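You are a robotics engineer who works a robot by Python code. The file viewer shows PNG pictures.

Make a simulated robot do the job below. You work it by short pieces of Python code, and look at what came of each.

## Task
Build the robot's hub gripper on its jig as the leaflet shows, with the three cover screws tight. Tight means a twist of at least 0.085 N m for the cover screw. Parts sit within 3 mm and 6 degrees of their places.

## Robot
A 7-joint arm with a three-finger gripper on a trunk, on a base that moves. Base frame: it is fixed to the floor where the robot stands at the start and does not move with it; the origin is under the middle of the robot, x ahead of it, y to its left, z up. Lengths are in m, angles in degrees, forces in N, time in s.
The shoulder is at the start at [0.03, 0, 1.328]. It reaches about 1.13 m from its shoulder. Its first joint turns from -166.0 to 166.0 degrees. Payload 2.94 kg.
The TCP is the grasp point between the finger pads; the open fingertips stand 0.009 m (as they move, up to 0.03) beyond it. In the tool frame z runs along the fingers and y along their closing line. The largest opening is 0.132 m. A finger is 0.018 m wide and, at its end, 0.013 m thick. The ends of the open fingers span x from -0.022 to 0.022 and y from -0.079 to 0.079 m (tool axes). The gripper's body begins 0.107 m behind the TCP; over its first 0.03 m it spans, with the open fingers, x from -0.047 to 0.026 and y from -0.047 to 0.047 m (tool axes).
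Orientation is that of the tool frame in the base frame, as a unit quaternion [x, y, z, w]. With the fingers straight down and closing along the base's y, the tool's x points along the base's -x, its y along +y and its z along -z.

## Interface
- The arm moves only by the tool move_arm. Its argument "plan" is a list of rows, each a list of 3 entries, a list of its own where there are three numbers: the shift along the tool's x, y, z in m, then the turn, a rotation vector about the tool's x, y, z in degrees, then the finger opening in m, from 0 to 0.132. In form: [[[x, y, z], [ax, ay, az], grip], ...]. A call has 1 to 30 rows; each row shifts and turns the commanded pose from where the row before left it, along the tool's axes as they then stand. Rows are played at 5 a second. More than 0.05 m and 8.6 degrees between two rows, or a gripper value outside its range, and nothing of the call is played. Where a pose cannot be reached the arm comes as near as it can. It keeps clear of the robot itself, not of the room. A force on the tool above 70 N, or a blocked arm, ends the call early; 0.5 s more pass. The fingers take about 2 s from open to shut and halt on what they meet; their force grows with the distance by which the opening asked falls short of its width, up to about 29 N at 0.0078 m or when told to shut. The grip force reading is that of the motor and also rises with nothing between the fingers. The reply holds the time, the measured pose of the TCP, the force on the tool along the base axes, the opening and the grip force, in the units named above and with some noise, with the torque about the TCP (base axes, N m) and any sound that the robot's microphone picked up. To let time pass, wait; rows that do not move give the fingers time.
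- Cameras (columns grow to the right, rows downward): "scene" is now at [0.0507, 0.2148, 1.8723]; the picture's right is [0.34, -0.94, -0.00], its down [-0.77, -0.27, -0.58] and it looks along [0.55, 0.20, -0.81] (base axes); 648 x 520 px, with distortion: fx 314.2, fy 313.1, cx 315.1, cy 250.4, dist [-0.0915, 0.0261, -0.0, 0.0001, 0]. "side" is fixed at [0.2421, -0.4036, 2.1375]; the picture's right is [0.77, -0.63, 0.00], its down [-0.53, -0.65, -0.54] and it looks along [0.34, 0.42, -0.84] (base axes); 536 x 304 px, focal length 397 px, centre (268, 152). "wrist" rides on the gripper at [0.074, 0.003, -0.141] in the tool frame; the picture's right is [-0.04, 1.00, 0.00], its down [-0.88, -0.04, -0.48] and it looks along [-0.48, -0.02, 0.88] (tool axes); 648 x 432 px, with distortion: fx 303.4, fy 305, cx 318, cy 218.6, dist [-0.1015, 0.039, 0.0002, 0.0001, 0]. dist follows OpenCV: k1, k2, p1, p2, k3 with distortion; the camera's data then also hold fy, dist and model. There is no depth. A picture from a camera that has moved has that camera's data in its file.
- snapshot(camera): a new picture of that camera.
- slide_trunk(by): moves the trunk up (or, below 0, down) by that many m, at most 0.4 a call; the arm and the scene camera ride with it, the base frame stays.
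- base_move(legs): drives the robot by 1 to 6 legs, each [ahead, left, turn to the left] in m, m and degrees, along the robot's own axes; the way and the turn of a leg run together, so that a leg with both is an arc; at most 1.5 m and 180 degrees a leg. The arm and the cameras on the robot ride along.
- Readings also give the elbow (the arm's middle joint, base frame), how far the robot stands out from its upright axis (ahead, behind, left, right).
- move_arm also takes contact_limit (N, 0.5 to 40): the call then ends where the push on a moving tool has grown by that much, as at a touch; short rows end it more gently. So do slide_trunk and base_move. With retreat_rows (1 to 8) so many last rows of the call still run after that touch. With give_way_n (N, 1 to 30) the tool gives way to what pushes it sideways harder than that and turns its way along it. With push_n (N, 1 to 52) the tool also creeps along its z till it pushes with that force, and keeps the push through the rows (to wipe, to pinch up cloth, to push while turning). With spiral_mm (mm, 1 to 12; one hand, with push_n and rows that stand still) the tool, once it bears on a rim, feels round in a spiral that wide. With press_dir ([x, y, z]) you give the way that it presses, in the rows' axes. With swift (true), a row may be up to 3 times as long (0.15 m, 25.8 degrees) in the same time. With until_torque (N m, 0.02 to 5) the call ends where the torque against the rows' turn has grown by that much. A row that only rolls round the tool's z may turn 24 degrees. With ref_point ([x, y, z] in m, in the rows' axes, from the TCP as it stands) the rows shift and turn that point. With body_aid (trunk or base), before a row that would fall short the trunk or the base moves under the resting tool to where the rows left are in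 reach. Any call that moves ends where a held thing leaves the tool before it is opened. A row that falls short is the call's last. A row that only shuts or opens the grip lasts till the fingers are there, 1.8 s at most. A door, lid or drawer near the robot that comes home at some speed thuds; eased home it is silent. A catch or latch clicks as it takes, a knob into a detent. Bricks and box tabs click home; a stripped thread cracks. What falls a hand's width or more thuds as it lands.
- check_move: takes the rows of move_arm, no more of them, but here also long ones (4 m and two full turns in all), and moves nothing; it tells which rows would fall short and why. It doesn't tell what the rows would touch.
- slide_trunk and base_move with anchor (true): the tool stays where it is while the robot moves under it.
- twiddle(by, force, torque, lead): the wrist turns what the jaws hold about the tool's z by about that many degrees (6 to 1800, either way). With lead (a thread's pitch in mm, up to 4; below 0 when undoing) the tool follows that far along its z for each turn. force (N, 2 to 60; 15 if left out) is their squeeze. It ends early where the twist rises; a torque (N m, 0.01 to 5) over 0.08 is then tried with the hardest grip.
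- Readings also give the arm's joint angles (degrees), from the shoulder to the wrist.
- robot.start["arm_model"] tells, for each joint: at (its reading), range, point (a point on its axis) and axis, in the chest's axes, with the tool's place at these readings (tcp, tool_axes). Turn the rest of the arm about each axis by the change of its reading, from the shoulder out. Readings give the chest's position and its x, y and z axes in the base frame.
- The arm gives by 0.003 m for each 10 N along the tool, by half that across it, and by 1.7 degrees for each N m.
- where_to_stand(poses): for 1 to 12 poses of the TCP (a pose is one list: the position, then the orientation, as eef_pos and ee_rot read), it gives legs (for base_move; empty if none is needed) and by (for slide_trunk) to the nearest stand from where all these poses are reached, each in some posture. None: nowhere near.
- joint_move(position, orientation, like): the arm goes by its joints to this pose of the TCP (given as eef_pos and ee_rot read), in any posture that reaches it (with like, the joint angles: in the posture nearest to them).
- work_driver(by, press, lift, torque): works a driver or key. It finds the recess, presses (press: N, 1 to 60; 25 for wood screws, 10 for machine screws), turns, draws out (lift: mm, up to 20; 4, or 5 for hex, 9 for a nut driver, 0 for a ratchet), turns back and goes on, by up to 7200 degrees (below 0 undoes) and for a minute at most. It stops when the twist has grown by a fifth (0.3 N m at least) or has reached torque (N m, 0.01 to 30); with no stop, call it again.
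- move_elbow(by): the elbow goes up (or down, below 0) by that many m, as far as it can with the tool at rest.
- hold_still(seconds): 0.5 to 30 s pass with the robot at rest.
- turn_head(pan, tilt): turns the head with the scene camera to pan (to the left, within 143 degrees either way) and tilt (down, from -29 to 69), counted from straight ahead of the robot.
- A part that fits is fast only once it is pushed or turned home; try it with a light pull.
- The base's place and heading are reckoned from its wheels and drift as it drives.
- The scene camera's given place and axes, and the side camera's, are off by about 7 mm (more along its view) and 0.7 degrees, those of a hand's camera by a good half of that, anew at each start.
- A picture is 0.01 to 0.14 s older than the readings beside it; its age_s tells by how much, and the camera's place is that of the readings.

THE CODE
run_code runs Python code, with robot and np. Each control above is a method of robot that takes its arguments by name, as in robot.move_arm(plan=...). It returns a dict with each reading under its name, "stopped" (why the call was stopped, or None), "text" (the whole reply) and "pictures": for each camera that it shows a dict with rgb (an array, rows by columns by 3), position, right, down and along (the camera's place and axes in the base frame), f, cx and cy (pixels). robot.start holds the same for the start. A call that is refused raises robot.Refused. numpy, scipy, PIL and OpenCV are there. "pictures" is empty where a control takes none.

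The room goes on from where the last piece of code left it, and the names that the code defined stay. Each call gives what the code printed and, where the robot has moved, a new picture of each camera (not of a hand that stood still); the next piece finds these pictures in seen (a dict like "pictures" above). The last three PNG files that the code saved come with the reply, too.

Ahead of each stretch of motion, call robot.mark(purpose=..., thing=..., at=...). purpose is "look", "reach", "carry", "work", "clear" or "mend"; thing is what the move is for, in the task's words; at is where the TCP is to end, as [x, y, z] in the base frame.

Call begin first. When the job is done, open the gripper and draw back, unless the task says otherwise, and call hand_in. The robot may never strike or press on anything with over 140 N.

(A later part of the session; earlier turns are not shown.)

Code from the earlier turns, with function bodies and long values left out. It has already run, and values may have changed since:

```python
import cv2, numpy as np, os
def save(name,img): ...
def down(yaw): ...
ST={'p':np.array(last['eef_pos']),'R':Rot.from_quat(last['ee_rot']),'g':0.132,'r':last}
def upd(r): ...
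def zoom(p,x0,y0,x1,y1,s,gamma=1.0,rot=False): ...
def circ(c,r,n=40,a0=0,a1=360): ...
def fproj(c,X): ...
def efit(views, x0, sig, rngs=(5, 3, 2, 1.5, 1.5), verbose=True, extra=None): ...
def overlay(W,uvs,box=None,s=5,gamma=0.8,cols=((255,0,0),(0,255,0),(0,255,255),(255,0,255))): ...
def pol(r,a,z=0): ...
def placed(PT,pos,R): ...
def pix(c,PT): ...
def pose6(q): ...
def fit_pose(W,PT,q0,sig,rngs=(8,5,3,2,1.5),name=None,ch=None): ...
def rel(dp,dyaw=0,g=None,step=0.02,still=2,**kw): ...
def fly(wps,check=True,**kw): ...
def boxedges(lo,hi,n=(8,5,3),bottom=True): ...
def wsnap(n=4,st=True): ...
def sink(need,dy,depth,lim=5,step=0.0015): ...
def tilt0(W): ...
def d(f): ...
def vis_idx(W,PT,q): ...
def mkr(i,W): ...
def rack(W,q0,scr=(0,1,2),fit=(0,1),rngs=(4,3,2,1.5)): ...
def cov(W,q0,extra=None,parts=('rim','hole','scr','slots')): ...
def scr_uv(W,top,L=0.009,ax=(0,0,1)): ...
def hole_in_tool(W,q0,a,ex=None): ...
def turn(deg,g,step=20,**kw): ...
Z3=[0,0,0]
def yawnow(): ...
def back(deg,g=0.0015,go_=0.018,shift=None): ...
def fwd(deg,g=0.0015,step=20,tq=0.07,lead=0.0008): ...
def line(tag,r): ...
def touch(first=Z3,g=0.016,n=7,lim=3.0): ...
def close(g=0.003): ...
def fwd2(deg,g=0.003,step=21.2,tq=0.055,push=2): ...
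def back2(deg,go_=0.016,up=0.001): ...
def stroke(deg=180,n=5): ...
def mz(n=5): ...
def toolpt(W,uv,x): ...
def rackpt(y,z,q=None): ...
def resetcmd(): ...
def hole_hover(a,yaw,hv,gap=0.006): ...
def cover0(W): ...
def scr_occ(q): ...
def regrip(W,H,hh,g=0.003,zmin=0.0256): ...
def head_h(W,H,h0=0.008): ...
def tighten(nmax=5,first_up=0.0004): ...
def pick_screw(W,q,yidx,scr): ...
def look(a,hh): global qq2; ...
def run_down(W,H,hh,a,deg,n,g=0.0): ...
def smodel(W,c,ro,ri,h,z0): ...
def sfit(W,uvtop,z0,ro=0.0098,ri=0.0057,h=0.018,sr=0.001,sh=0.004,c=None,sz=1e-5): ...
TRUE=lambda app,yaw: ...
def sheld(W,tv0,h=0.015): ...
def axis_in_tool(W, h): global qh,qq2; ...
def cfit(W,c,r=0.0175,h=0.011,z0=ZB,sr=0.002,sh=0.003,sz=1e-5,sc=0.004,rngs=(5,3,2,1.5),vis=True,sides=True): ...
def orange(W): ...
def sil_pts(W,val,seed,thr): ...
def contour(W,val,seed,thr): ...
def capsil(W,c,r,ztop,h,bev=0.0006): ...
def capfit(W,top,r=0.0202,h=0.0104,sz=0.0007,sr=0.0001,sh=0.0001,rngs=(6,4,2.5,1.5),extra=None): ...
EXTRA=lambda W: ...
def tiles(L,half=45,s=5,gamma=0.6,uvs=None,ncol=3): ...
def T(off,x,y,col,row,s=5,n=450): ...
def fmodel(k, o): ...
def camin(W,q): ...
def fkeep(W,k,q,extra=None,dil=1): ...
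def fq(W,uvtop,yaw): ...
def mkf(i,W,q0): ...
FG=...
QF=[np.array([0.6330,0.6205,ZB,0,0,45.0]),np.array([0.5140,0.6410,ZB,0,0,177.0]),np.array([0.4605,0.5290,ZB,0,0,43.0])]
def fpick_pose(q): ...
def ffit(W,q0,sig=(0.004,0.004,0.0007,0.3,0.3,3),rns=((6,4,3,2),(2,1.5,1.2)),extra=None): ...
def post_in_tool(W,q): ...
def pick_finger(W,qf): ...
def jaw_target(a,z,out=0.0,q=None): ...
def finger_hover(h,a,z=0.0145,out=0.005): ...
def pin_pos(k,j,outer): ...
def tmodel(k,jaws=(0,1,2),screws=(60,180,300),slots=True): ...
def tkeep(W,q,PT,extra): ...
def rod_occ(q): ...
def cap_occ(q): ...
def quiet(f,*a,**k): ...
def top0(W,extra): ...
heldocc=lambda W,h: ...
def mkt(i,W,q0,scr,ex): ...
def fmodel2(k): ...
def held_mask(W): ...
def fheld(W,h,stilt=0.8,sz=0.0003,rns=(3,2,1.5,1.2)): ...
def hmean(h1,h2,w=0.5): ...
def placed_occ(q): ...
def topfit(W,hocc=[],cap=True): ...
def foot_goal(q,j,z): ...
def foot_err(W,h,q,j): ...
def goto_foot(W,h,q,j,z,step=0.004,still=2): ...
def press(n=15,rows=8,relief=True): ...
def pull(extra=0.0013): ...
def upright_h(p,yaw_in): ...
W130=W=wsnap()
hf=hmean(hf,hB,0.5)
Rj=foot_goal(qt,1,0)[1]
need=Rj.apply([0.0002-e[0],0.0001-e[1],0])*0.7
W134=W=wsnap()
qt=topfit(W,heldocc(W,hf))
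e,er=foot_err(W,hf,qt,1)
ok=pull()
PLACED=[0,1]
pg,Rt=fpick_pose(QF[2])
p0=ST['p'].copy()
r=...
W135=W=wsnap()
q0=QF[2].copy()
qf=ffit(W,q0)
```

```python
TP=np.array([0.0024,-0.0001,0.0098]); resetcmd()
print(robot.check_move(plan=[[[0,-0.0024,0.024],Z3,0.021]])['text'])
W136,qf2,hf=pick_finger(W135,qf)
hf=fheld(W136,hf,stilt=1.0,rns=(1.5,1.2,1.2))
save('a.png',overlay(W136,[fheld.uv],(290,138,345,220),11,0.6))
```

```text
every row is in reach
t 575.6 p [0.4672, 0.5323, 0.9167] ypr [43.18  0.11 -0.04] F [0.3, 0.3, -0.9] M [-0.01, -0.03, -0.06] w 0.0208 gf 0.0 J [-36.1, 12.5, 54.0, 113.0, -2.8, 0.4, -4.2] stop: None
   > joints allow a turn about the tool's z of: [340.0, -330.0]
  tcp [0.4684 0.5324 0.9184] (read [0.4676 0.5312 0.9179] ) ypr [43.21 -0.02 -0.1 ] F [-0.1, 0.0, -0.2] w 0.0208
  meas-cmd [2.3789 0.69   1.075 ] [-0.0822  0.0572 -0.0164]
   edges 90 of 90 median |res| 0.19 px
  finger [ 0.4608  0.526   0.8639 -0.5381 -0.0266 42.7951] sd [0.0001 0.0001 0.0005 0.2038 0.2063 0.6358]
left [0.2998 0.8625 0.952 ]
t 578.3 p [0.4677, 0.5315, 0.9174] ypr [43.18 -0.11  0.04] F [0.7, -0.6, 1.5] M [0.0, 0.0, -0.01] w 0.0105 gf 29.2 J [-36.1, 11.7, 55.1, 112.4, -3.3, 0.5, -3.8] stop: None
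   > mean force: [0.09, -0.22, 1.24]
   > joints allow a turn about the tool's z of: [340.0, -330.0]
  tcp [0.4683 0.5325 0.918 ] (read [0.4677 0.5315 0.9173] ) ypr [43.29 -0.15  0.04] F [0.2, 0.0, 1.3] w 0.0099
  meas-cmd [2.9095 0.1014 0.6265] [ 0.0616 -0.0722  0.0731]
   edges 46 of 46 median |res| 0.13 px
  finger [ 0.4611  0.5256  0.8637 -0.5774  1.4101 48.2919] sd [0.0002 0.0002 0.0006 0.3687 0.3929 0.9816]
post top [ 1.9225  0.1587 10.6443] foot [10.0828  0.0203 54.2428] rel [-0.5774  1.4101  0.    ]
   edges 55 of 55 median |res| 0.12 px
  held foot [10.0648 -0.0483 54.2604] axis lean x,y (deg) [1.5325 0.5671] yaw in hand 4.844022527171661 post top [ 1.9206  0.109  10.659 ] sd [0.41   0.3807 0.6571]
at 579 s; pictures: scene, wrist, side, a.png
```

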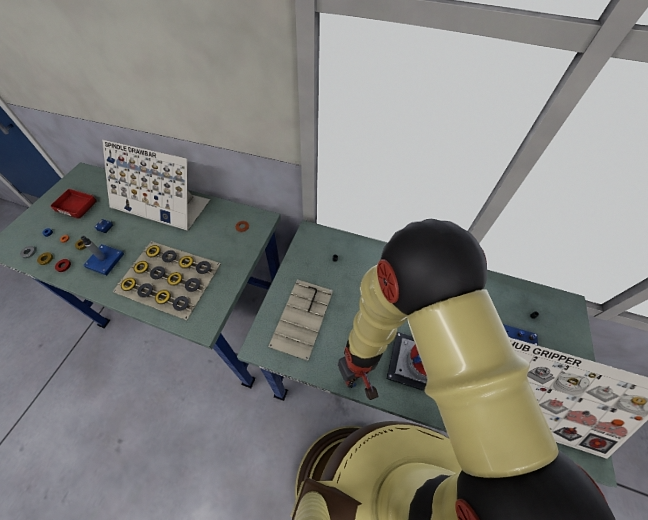

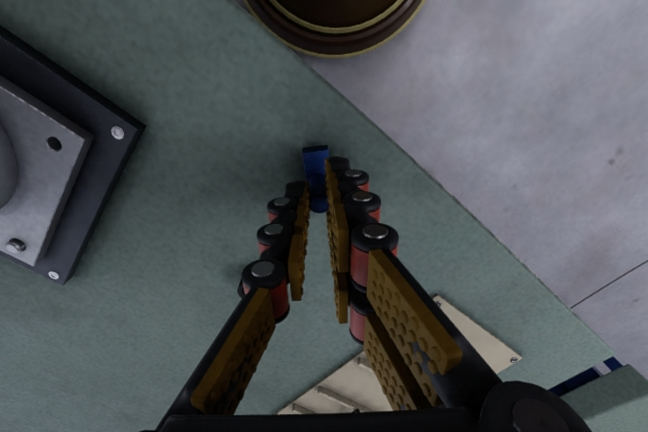

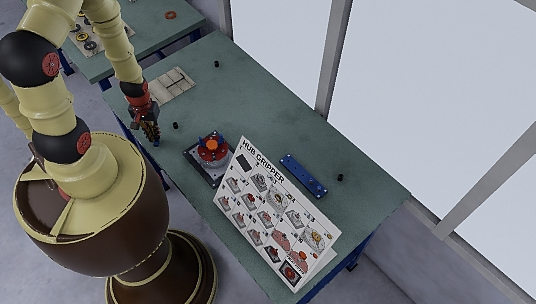

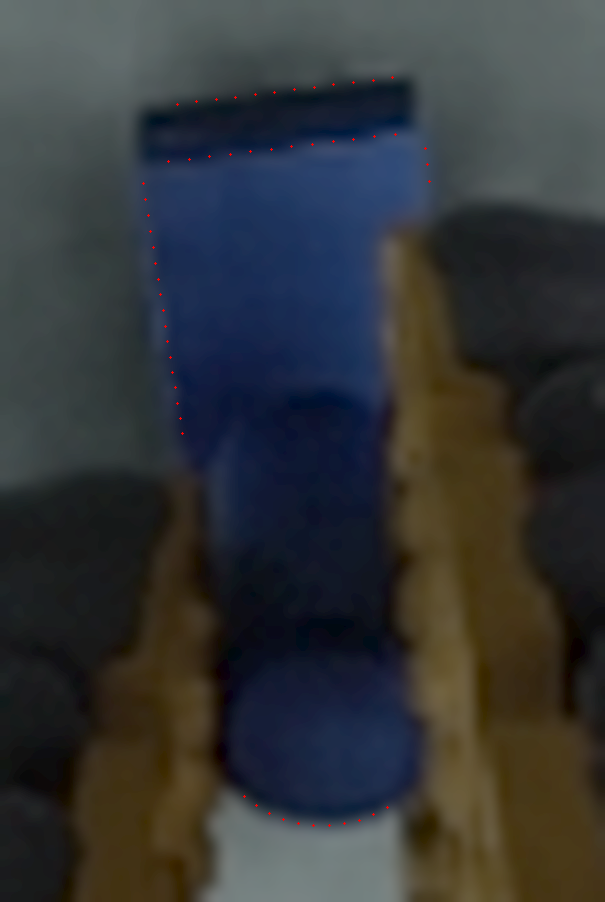

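```python
hf=hmean(hf,upright_h([0.0095,-0.0002,0.0540],4.9),0.35)
ph,Rt=finger_hover(hf,240,out=0.004); print(ph)
robot.mark(purpose='carry',thing='finger',at=[round(float(v),4) for v in ph-pol(0.0047,241.5,0.0132)])
p0=ST['p'].copy(); g=0.0
r=fly([(p0+[0,0,0.055],ST['R'],g),(np.array([0.505,0.39,1.03]),down(-45),g),(np.array([0.53,0.30,1.038]),down(-100),g),(np.r_[ph[:2],1.038],Rt,g),(ph,Rt,g)],rad=0.022)
W137=W=wsnap()
hB=fheld(W,hf,stilt=1.0,rns=(1.5,1.2,1.2))
qt=topfit(W,heldocc(W,hf)); foot_err(W,hf,qt,2)
save('a.png',overlay(W,[topfit.uv,fheld.uv],(215,0,425,220),5,0.7))
save('b.png',np.hstack([overlay(W136,[],(290,138,345,220),11,0.6),overlay(W,[],(290,138,345,220),11,0.6)]))
```

```text
[0.5715 0.2873 1.0081]
29 rows
t 584.7 p [0.5696, 0.2858, 1.0065] ypr [-123.28   -0.2     0.11] F [0.3, -1.5, -0.8] M [-0.01, -0.01, -0.01] w 0.0099 gf 28.7 J [9.4, 6.0, 43.5, 116.8, 1.0, 13.4, 112.9] stop: None
   > mean force: [-0.11, -0.38, 0.07]
   > joints allow a turn about the tool's z of: [50.0, -280.0]
  tcp [0.5682 0.285  1.0058] (read [0.57   0.2859 1.0064] ) ypr [-123.33   -0.07    0.22] F [0.2, -0.4, -0.8] w 0.0099
  meas-cmd [-0.1896 -2.1421 -1.7587] [ 0.2842 -0.1459  0.1534]
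   edges 54 of 55 median |res| 0.15 px
  held foot [ 9.9094 -0.9614 54.1939] axis lean x,y (deg) [ 1.7112 -0.3746] yaw in hand 7.660114343824823 post top [ 1.6669  0.2576 10.6276] sd [0.3714 0.4293 0.6644]
  top [0.5954 0.3308 0.9395 0.3054 0.1461 1.5227] edges 135 vs flange [-0.0968 -0.1604  0.1874]
  foot in jaw frame (mm) [ 7.6326 -1.4707 12.3015] turn [0.6839 0.9935 0.0062]
at 586 s; pictures: scene, wrist, side, a.png, b.png
```

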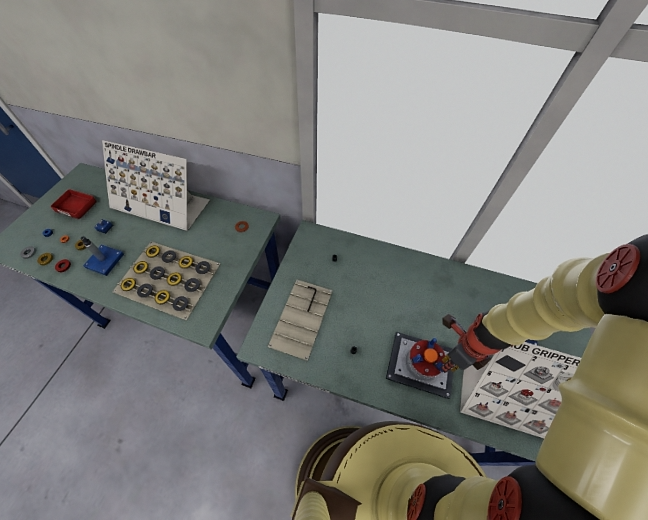

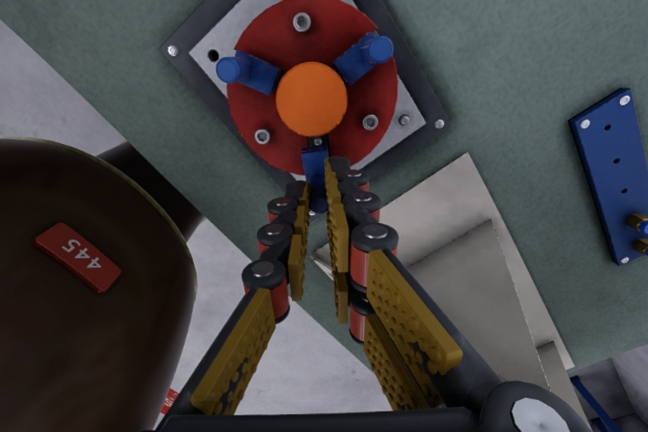

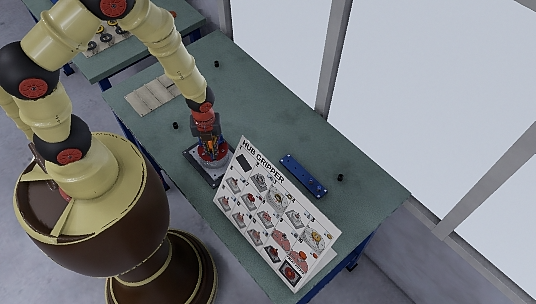

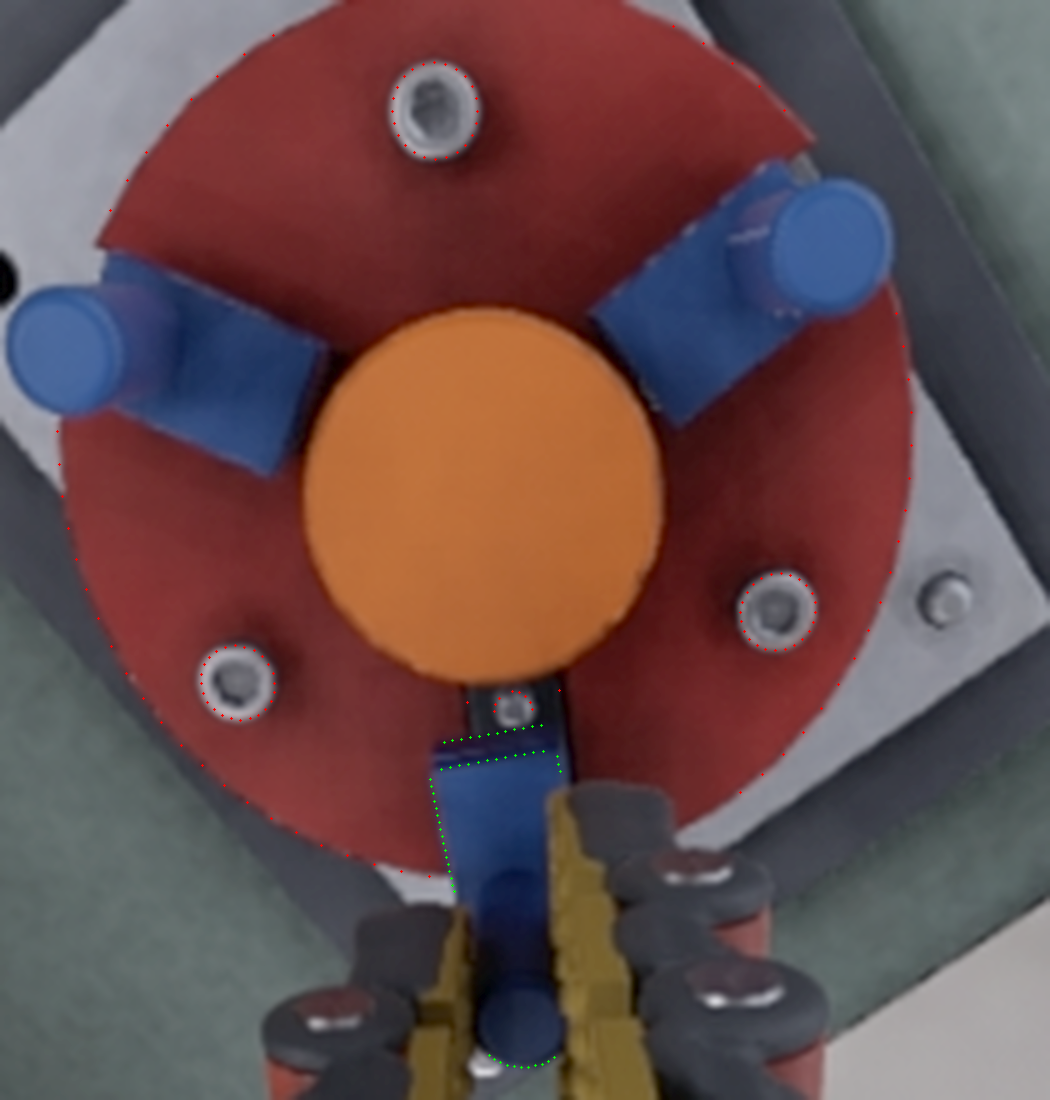

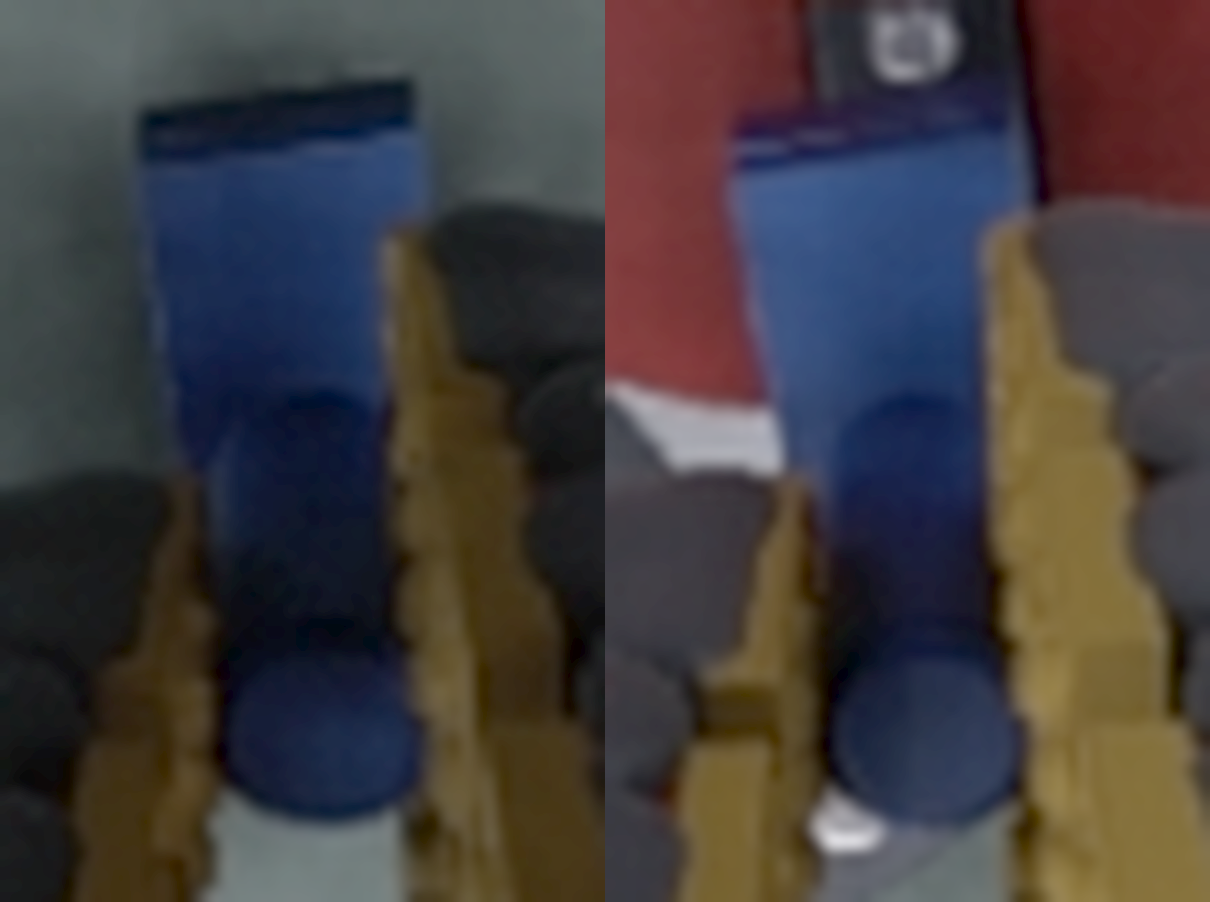

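```python
def placed_fit(W,qt,j,z=0.0015):
    p,Rj=foot_goal(qt,j,z); q0=np.r_[p,qt[3:5],qt[5]+120*j]
    ok=fkeep(W,FG,q0,extra=cap_occ(qt))
    fn=lambda x: pix(W,placed(tuple(a[ok] for a in fmodel(FG,camin(W,x))),*pose6(x)))
    q=efit([(W,fn)],q0,(0.0003,0.0003,0.003,0.2,0.2,0.7),(2.5,2,1.5),verbose=False); placed_fit.uv=fn(q)[0]
    print('  finger',j,Rj.inv().apply(q[:3]-foot_goal(qt,j,0)[0])*1000,'yaw',q[5]-q0[5],'sd z',efit.sd[2]*1000)
for j in (0,1): placed_fit(W,qt,j)
hf=hmean(hB,upright_h([0.0095,-0.0008,0.0542],7.4),0.35)
r=goto_foot(W,hf,qt,2,0.0122)
W138=W=wsnap(); qt=topfit(W,heldocc(W,hf)); e,er=foot_err(W,hf,qt,2)
save('b.png',np.hstack([overlay(W137,[],(290,138,345,220),11,0.6),overlay(W,[],(290,138,345,220),11,0.6)]))
```

```text
finger 0 [-0.6402  0.6424  8.9589] yaw 0.2864114406820246 sd z 0.7038633334804816
  finger 1 [-0.6622 -0.2691  7.8455] yaw -0.8927042630650703 sd z 0.7828183032474607
t 586.9 p [0.5771, 0.2919, 1.0063] ypr [-126.25    0.51   -0.77] F [-0.4, -0.5, 0.0] M [0.01, 0.02, 0.03] w 0.0099 gf 29.1 J [7.5, 6.6, 43.0, 115.8, -3.4, 14.8, 122.1] stop: None
   > mean force: [0.23, -0.28, 0.23]
   > joints allow a turn about the tool's z of: [50.0, -290.0]
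  tcp [0.576  0.2919 1.0065] (read [0.5769 0.2919 1.0064] ) ypr [-126.33    0.47   -0.77] F [0.0, 0.2, 0.2] w 0.0099
  meas-cmd [ 1.6551 -1.9914 -1.1756] [ 0.2462 -0.2894 -0.1334]
  top [0.5966 0.3319 0.9392 0.3098 0.0984 1.4881] edges 131 vs flange [-0.1773 -0.1413  0.3358]
  foot in jaw frame (mm) [ 0.522   1.2613 13.1286] turn [ 0.1047  0.0098 -0.2521]
at 587 s; pictures: scene, wrist, side, b.png
```

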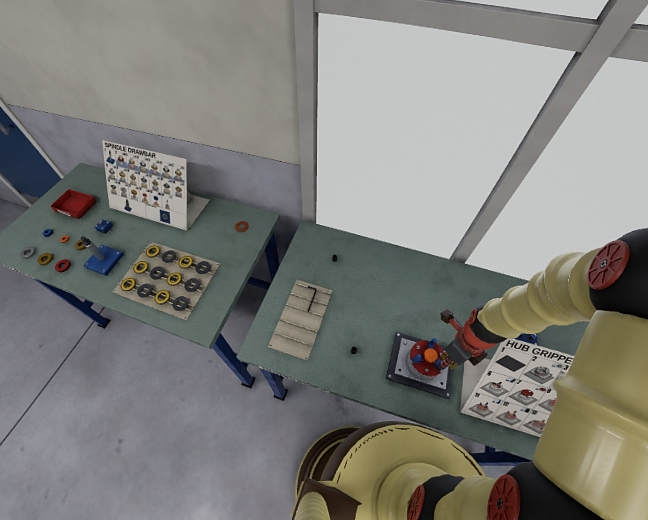

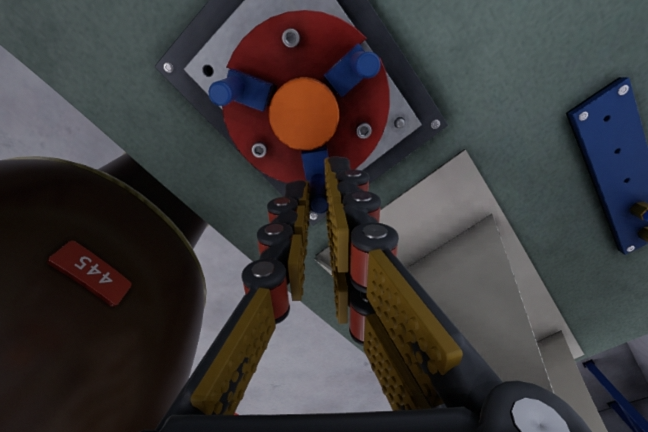

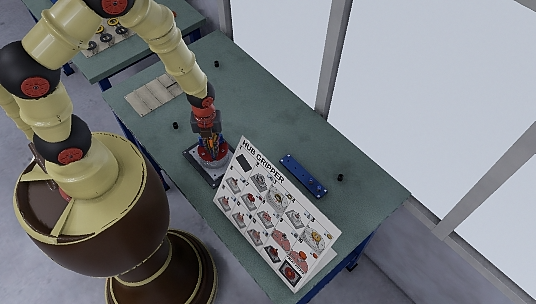

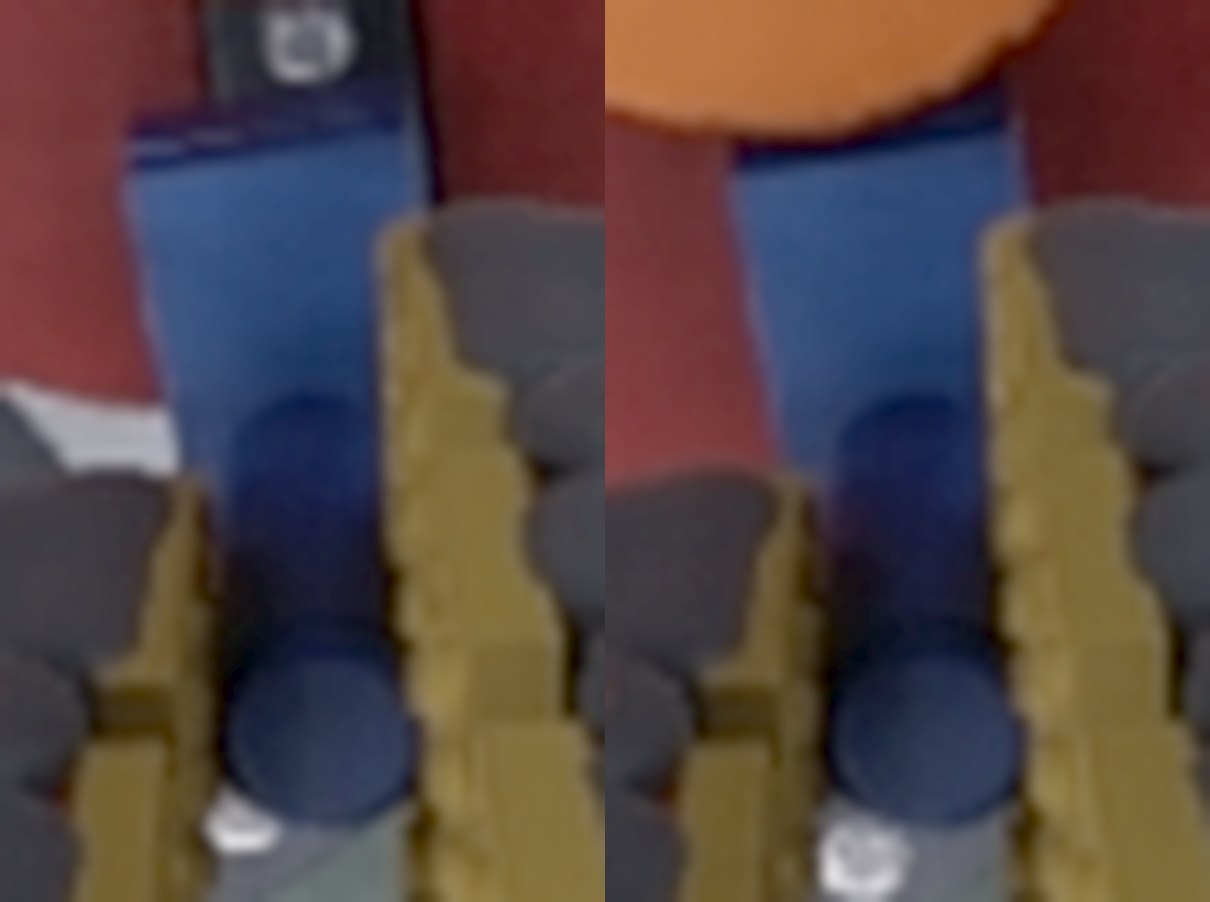

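```python
ims=[]
for W_ in (W137,):
    qt_=quiet(topfit,W_,heldocc(W_,hf))
    for j in (0,1):
        U=[]
        for z in (0.0015,0.008):
            p,Rj=foot_goal(qt_,j,z)
            X=np.vstack([circ((0.007,0,0.0432),0.0056,30)[0],boxedges(np.array([-0.0129,-0.008,0.011]),np.array([0.0129,0.008,0.01101]),n=(14,9,1))[0]])
            U.append(fproj(W_,Rj.apply(X)+p))
        c=U[0].mean(0).round().astype(int); ims.append(overlay(W_,U,(c[0]-38,c[1]-35,c[0]+38,c[1]+35),9,0.7))
save('a.png',np.hstack(ims))
```

```text
at 587 s; pictures: a.png
```

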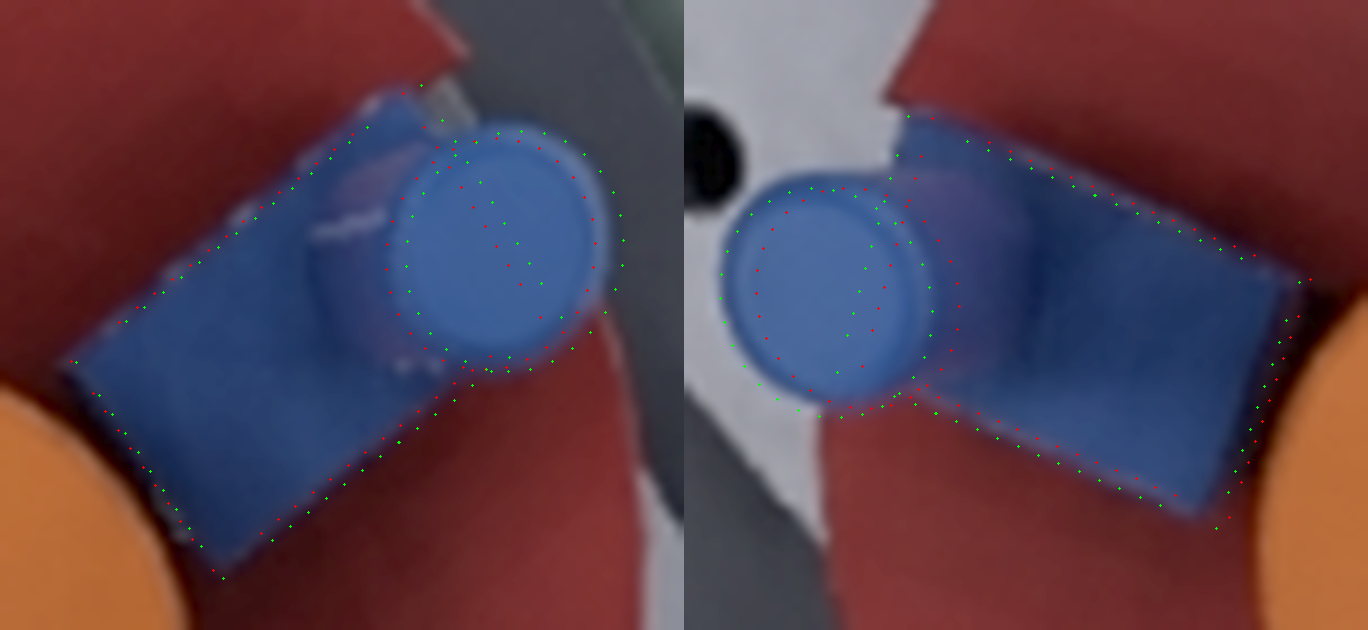

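```python
def post_uv(W,qt,j):
    p,Rj=foot_goal(qt,j,0.004); c=p+Rj.apply([0.0077,0,0.0432])
    q=quiet(fit_pose,W,circ((0,0,0),0.0056,40),np.r_[c,0,0,0],(0.002,0.002,1e-5,.001,.001,.001),(4,3,2,1.5)); return q[:3],fit_pose.uv
def rayin(W,qt,X):
    p,R=pose6(qt); o=R.inv().apply(np.array(W['position'])-p); dd=R.inv().apply(X-p)-o; return o,dd/np.linalg.norm(dd)
def meet(rays):
    A=sum(np.eye(3)-np.outer(d_,d_) for o,d_ in rays); b=sum((np.eye(3)-np.outer(d_,d_))@o for o,d_ in rays); X=np.linalg.solve(A,b)
    return X,[float(np.linalg.norm(np.cross(X-o,d_)))*1000 for o,d_ in rays]
rays=[];ims=[]
sv=PLACED
for W_,pl in ((W130,[0]),(W134,[0]),(W137,[0,1]),(W138,[0,1])):
    PLACED=pl; qt_=quiet(topfit,W_,heldocc(W_,hf)); X,u=post_uv(W_,qt_,0); rays.append(rayin(W_,qt_,X)); c=u.mean(0).round().astype(int); ims.append(overlay(W_,[u],(c[0]-20,c[1]-20,c[0]+20,c[1]+20),8,0.7))
PLACED=sv
X,res_=meet(rays); print(X*1000,res_)
save('a.png',np.hstack(ims))
```

```text
[42.6001  0.1201 47.0457] [0.13948168857455132, 0.060842683772416715, 0.11014569086036766, 0.1518456016629841]
at 587 s; pictures: a.png
```

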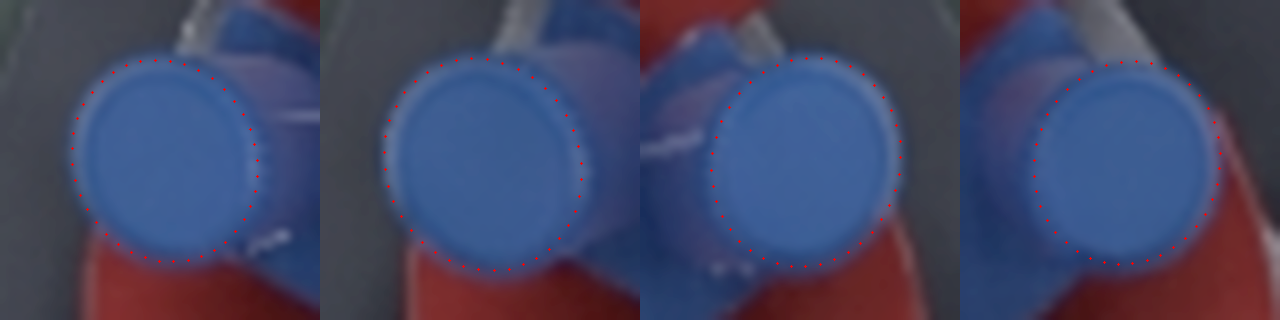

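```python
Rj=foot_goal(qt,2,0)[1]
need=Rj.apply([-0.0002,-0.0010,0]); need[2]=-0.002
r=rel(need,still=1)
W139=W=wsnap(); qt=topfit(W,heldocc(W,hf)); e,er=foot_err(W,hf,qt,2)
need=Rj.apply([0.0003-e[0],0.0001-e[1],0])*0.7; need[2]=0
r=sink(need,0,0.011,lim=4,step=0.0012)
W140=W=wsnap(); qt=topfit(W,heldocc(W,hf)); e,er=foot_err(W,hf,qt,2); print(ST['r']['mean force'])
```

```text
t 587.9 p [0.5753, 0.2917, 1.0065] ypr [-126.25    0.51   -0.77] F [0.7, -0.1, -1.1] M [-0.01, 0.02, 0.0] w 0.0099 gf 29.6 J [7.6, 6.7, 43.2, 115.8, -3.5, 14.5, 122.1] stop: None
   > joints allow a turn about the tool's z of: [50.0, -290.0]
  tcp [0.5745 0.2909 1.0051] (read [0.5754 0.2917 1.0066] ) ypr [-126.3     0.41   -0.72] F [-0.3, -0.2, -0.6] w 0.0099
  meas-cmd [ 1.0136 -3.6263 -0.5793] [ 0.301  -0.3436 -0.1033]
  top [0.596  0.3311 0.9394 0.3042 0.1129 1.5437] edges 131 vs flange [-0.2014 -0.2382  0.4509]
  foot in jaw frame (mm) [ 1.0375  0.6034 11.4813] turn [ 0.1362  0.0956 -0.2771]
t 590.4 p [0.5764, 0.2946, 1.0014] ypr [-126.25    0.51   -0.77] F [0.9, -0.1, -0.8] M [0.0, 0.01, 0.0] w 0.0099 gf 28.8 J [7.3, 5.6, 45.7, 114.1, -3.4, 14.8, 122.4] stop: stopped in row 7: the force on the tool changed by as much as was asked; the commanded pose now lies on the row's line, as far along as the tool got
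   > joints allow a turn about the tool's z of: [50.0, -290.0]
   > stopped in row 7: the force on the tool changed by as much as was asked; the commanded pose now lies on the row's line, as far along as the tool got
  tcp [0.5751 0.2928 1.0018] (read [0.5763 0.2946 1.0012] ) ypr [-126.32    0.53   -0.77] F [0.1, -1.3, 0.7] w 0.0099
  meas-cmd [ 1.7379 -2.3095  0.4441] [ 0.243  -0.2286 -0.1287]
  top [0.596  0.3309 0.9399 0.2992 0.056  1.5153] edges 130 vs flange [ 0.011  -0.1989  0.4439]
  foot in jaw frame (mm) [-1.0161  0.1073  7.7151] turn [ 0.0105 -0.0331 -0.2747]
[-0.35, 0.11, -0.03]
at 591 s; pictures: scene, wrist, side
```

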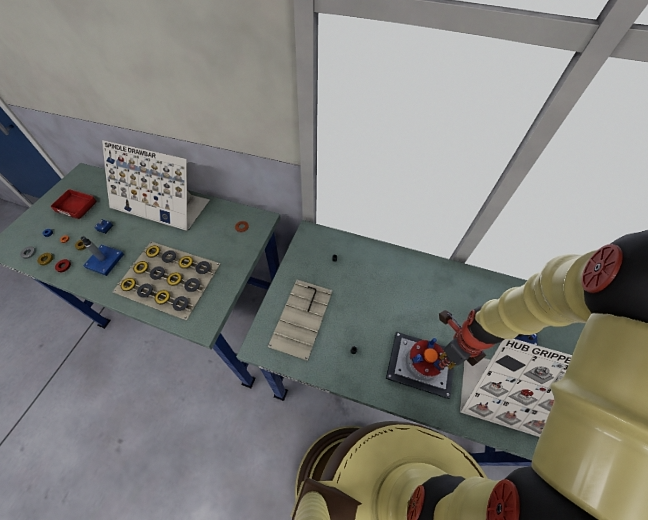

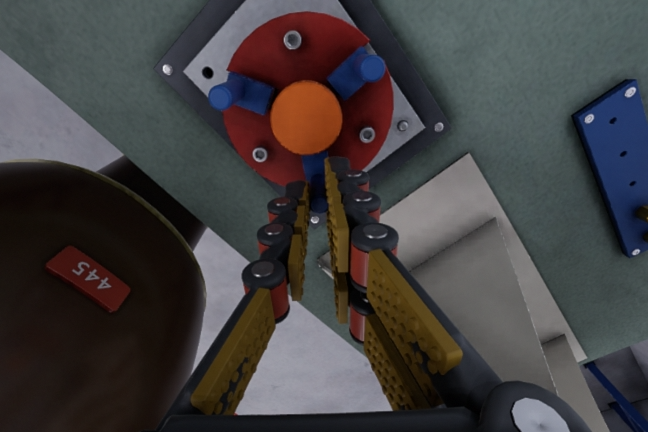

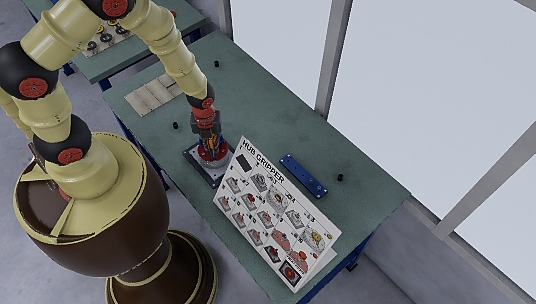

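```python
W141=wsnap(); W=W141
hf=fheld(W,hf); 
if isinstance(hf,tuple): print('tuple',len(hf))
print(hf)
qt=topfit(W,heldocc(W,hf)); print(qt)
print(foot_err(W,hf,qt,2))
print(W.keys())
save('a.png',zoom(W,200,120,440,360,4,0.7))
print(ST['p'],ST['g'],ST['R'].as_quat())
```

```text
tcp [0.5752 0.2928 1.0019] (read [0.5763 0.2946 1.0012] ) ypr [-126.32    0.54   -0.78] F [-0.5, 0.3, 1.2] w 0.0099
  meas-cmd [ 1.8209 -2.3182  0.4537] [ 0.2418 -0.2186 -0.1219]
   edges 43 of 54 median |res| 0.13 px
  held foot [ 8.377  -0.987  54.3036] axis lean x,y (deg) [-0.4892 -0.2365] yaw in hand 7.993885410161052 post top [ 1.8192  0.1672 10.4504] sd [0.4108 0.4283 0.7702]
tuple 2
(array([ 0.0084, -0.001 ,  0.0543]), Rotation.from_matrix(array([[-0.9903,  0.139 ,  0.0085],
                            [ 0.1391,  0.9903,  0.0041],
                            [-0.0079,  0.0053, -1.    ]])))
  top [0.5961 0.3309 0.94   0.2931 0.0571 1.5185] edges 130 vs flange [-0.0011 -0.2138  0.4517]
[0.5961 0.3309 0.94   0.2931 0.0571 1.5185]
  foot in jaw frame (mm) [ 0.3502 -0.1454  7.5852] turn [-0.2144 -1.6205  0.1477]
(array([ 0.0004, -0.0001,  0.0076]), array([-0.2144, -1.6205,  0.1477]))
dict_keys(['position', 'right', 'down', 'along', 'f', 'cx', 'cy', 'fy', 'dist', 'model', 'age_s', 'rgb', 'tcp', 'q', 'R', 'w', 'tp', 'tR'])
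[0.5752 0.2928 1.0019] 0.0 [-0.8922 -0.4515  0.0072 -0.0039]
at 591 s; pictures: scene, wrist, side, a.png
```

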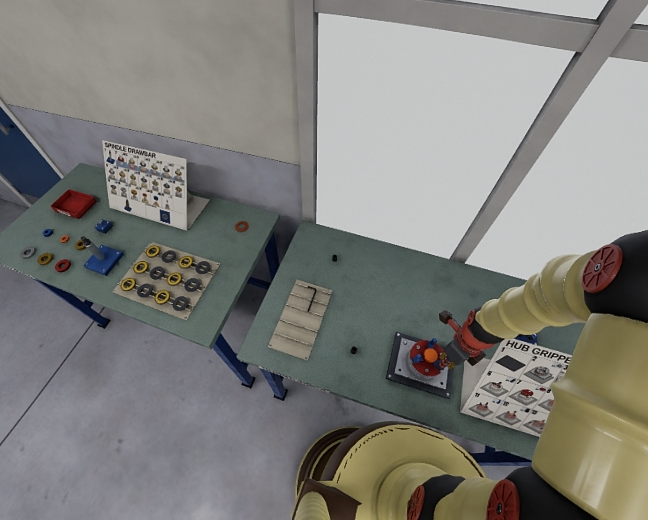

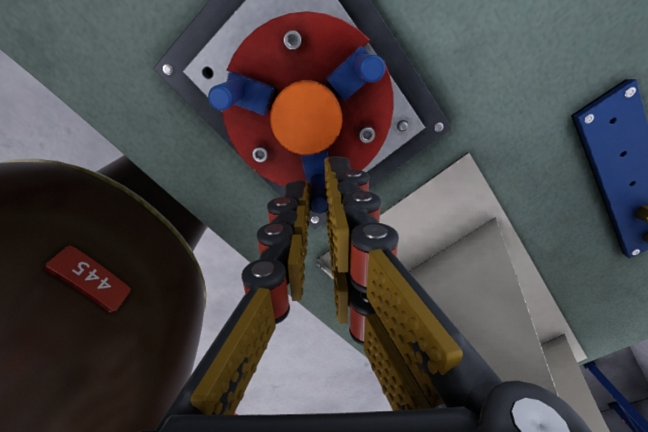

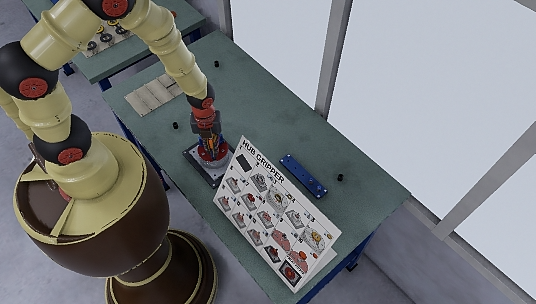

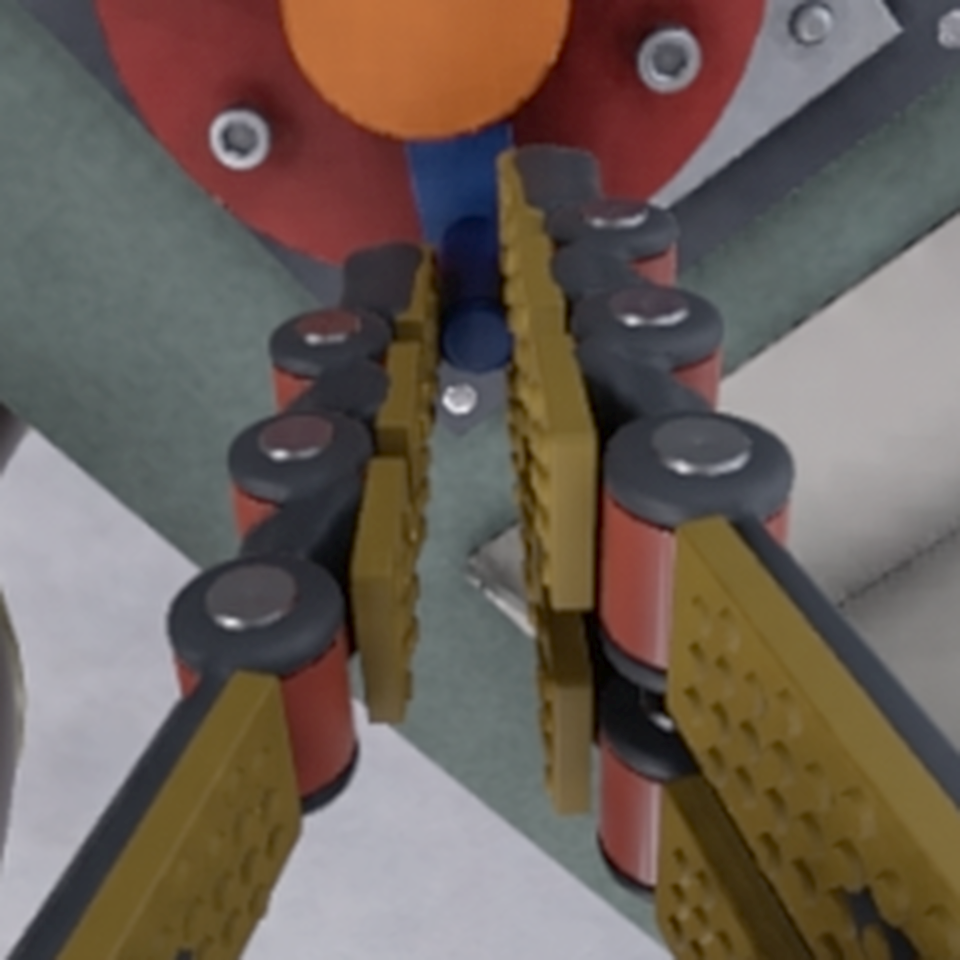

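```python
Rj=foot_goal(qt,2,0)[1]
need=Rj.apply([0.0009,0.0001,0]); need[2]=0
robot.mark(purpose='carry',thing='finger',at=list(np.array(ST['p'])+need-[0,0,0.006]))
r=sink(need,0,0.007,lim=4,step=0.0012)
print(r['text'] if isinstance(r,dict) else r)
W142=wsnap(); W=W142
hf=fheld(W,hf); qt=topfit(W,heldocc(W,hf)); foot_err(W,hf,qt,2)
```

```text
t 593.7 p [0.5757, 0.2924, 0.9952] ypr [-126.15    0.66   -0.98] F [-0.5, -0.9, 1.6] M [-0.02, 0.06, 0.04] w 0.0099 gf 29.0 J [7.3, 6.2, 46.1, 113.7, -3.7, 14.3, 122.6] stop: stopped in row 7: the force on the tool changed by as much as was asked; the commanded pose now lies on the row's line, as far along as the tool got
   > joints allow a turn about the tool's z of: [50.0, -300.0]
   > stopped in row 7: the force on the tool changed by as much as was asked; the commanded pose now lies on the row's line, as far along as the tool got
time_s: 593.7
eef_pos: [0.5757, 0.2924, 0.9952]
ee_rot: [0.892, 0.453, -0.009, 0.005]
force: [-0.5, -0.9, 1.6]
moment: [-0.02, 0.06, 0.04]
width: 0.0099
gripper_force: 29.0
joint angles: [7.3, 6.2, 46.1, 113.7, -3.7, 14.3, 122.6]
elbow: [0.4376, 0.3168, 1.654]
joints allow a turn about the tool's z of: [50.0, -300.0]
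trunk travel left (down, up): [-0.395, 0.145]
robot x, y, heading: [0.1784, 0.34, -0.1]
stands out: [0.466, 0.291, 0.3, 0.27]
chest position: [0.1838, 0.3445, 1.3308]
chest axes: [[1.0, 0.0004, -0.0033], [-0.0004, 1.0, -0.0005], [0.0033, 0.0005, 1.0]]
head pan, tilt: [19.7, 54.1]
stopped in row 7: the force on the tool changed by as much as was asked; the commanded pose now lies on the row's line, as far along as the tool got
  tcp [0.5757 0.2919 0.9974] (read [0.5757 0.2925 0.9952] ) ypr [-126.34    0.59   -0.87] F [-0.9, -1.3, 2.3] w 0.0099
  meas-cmd [ 2.6286 -2.3663  2.2028] [ 0.1444 -0.1632 -0.1443]
   edges 46 of 52 median |res| 0.12 px
  held foot [ 7.1529 -0.8447 54.4095] axis lean x,y (deg) [-2.2632 -0.0497] yaw in hand 8.270709788429837 post top [ 1.9611  0.1995 10.371 ] sd [0.375  0.4214 0.7716]
  top [0.5969 0.3305 0.9406 0.2807 0.087  1.4854] edges 128 vs flange [-0.0686 -0.0795  0.2945]
  foot in jaw frame (mm) [ 2.3234 -0.2417  2.4485] turn [-0.2638 -3.4901  0.4258]
at 594 s; pictures: scene, wrist, side
```

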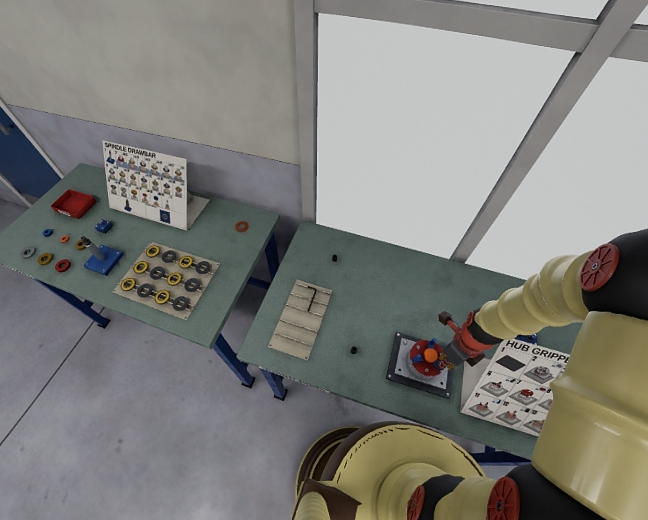

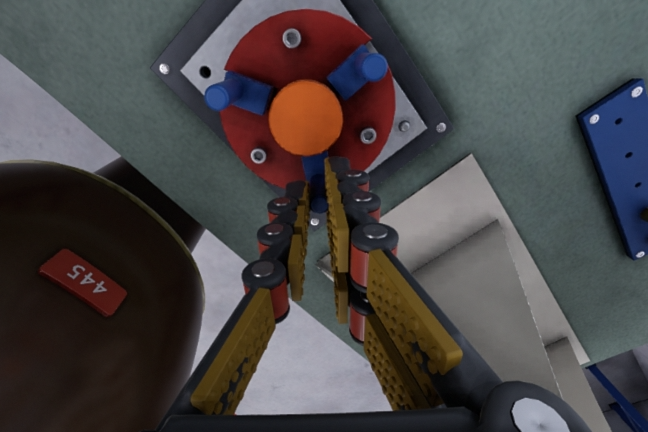

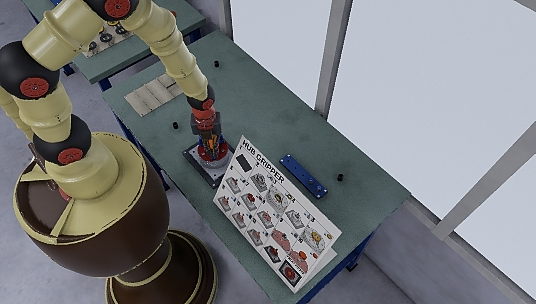

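```python
robot.mark(purpose='work',thing='finger',at=[0.5757,0.2924,0.993])
r=press(15)
print(r['text'][:300] if isinstance(r,dict) else r)
ok=pull(); print('holds',ok)
W143=wsnap(); W=W143
hf=fheld(W,hf); qt=topfit(W,heldocc(W,hf)); foot_err(W,hf,qt,2)
```

```text
press t 596.0 p [0.5761, 0.2922, 0.9954] yaw -126.4 F [-4.2, -0.5, 16.5] M [-0.02, 0.03, -0.03] w 0.0099 gf 28.9 None 
['mean force: [-2.94, -1.12, 14.06]', 'heard: snap']
time_s: 596.0
eef_pos: [0.5761, 0.2922, 0.9954]
ee_rot: [0.893, 0.451, -0.008, 0.005]
force: [-4.2, -0.5, 16.5]
mean force: [-2.94, -1.12, 14.06]
moment: [-0.02, 0.03, -0.03]
width: 0.0099
gripper_force: 28.9
joint angles: [7.4, 6.6, 46.2, 113.4, -3.5, 14.2, 122.3]
elbow: [0.4355, 0.3132, 1.6531]
jo
pull t 596.9 p [0.5765, 0.2924, 0.9958] yaw -126.4 F [-2.6, -1.2, -6.7] M [-0.02, 0.15, 0.02] w 0.0099 gf 28.6 None 
  mean [-1.94, -0.76, -6.38] rose 0.4 mm []
holds True
  tcp [0.5769 0.2918 0.9962] (read [0.5766 0.2924 0.9958] ) ypr [-126.33    0.67   -0.81] F [-2.5, -0.6, -7.6] w 0.0099
  meas-cmd [ 3.852  -2.4254  1.0023] [ 0.2043 -0.0878 -0.1391]
   edges 44 of 50 median |res| 0.19 px
  held foot [ 6.5849 -1.1481 54.4658] axis lean x,y (deg) [-3.1408 -0.6465] yaw in hand 7.793315841109461 post top [ 2.0602  0.294  10.3649] sd [0.3931 0.4477 0.9113]
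  top [0.598  0.3306 0.9402 0.3037 0.0466 1.4571] edges 128 vs flange [-0.1904 -0.1067  0.3173]
  foot in jaw frame (mm) [ 2.9557 -0.4557  1.5595] turn [-1.0775 -4.3038 -0.0433]
at 597 s; pictures: scene, wrist, side
```

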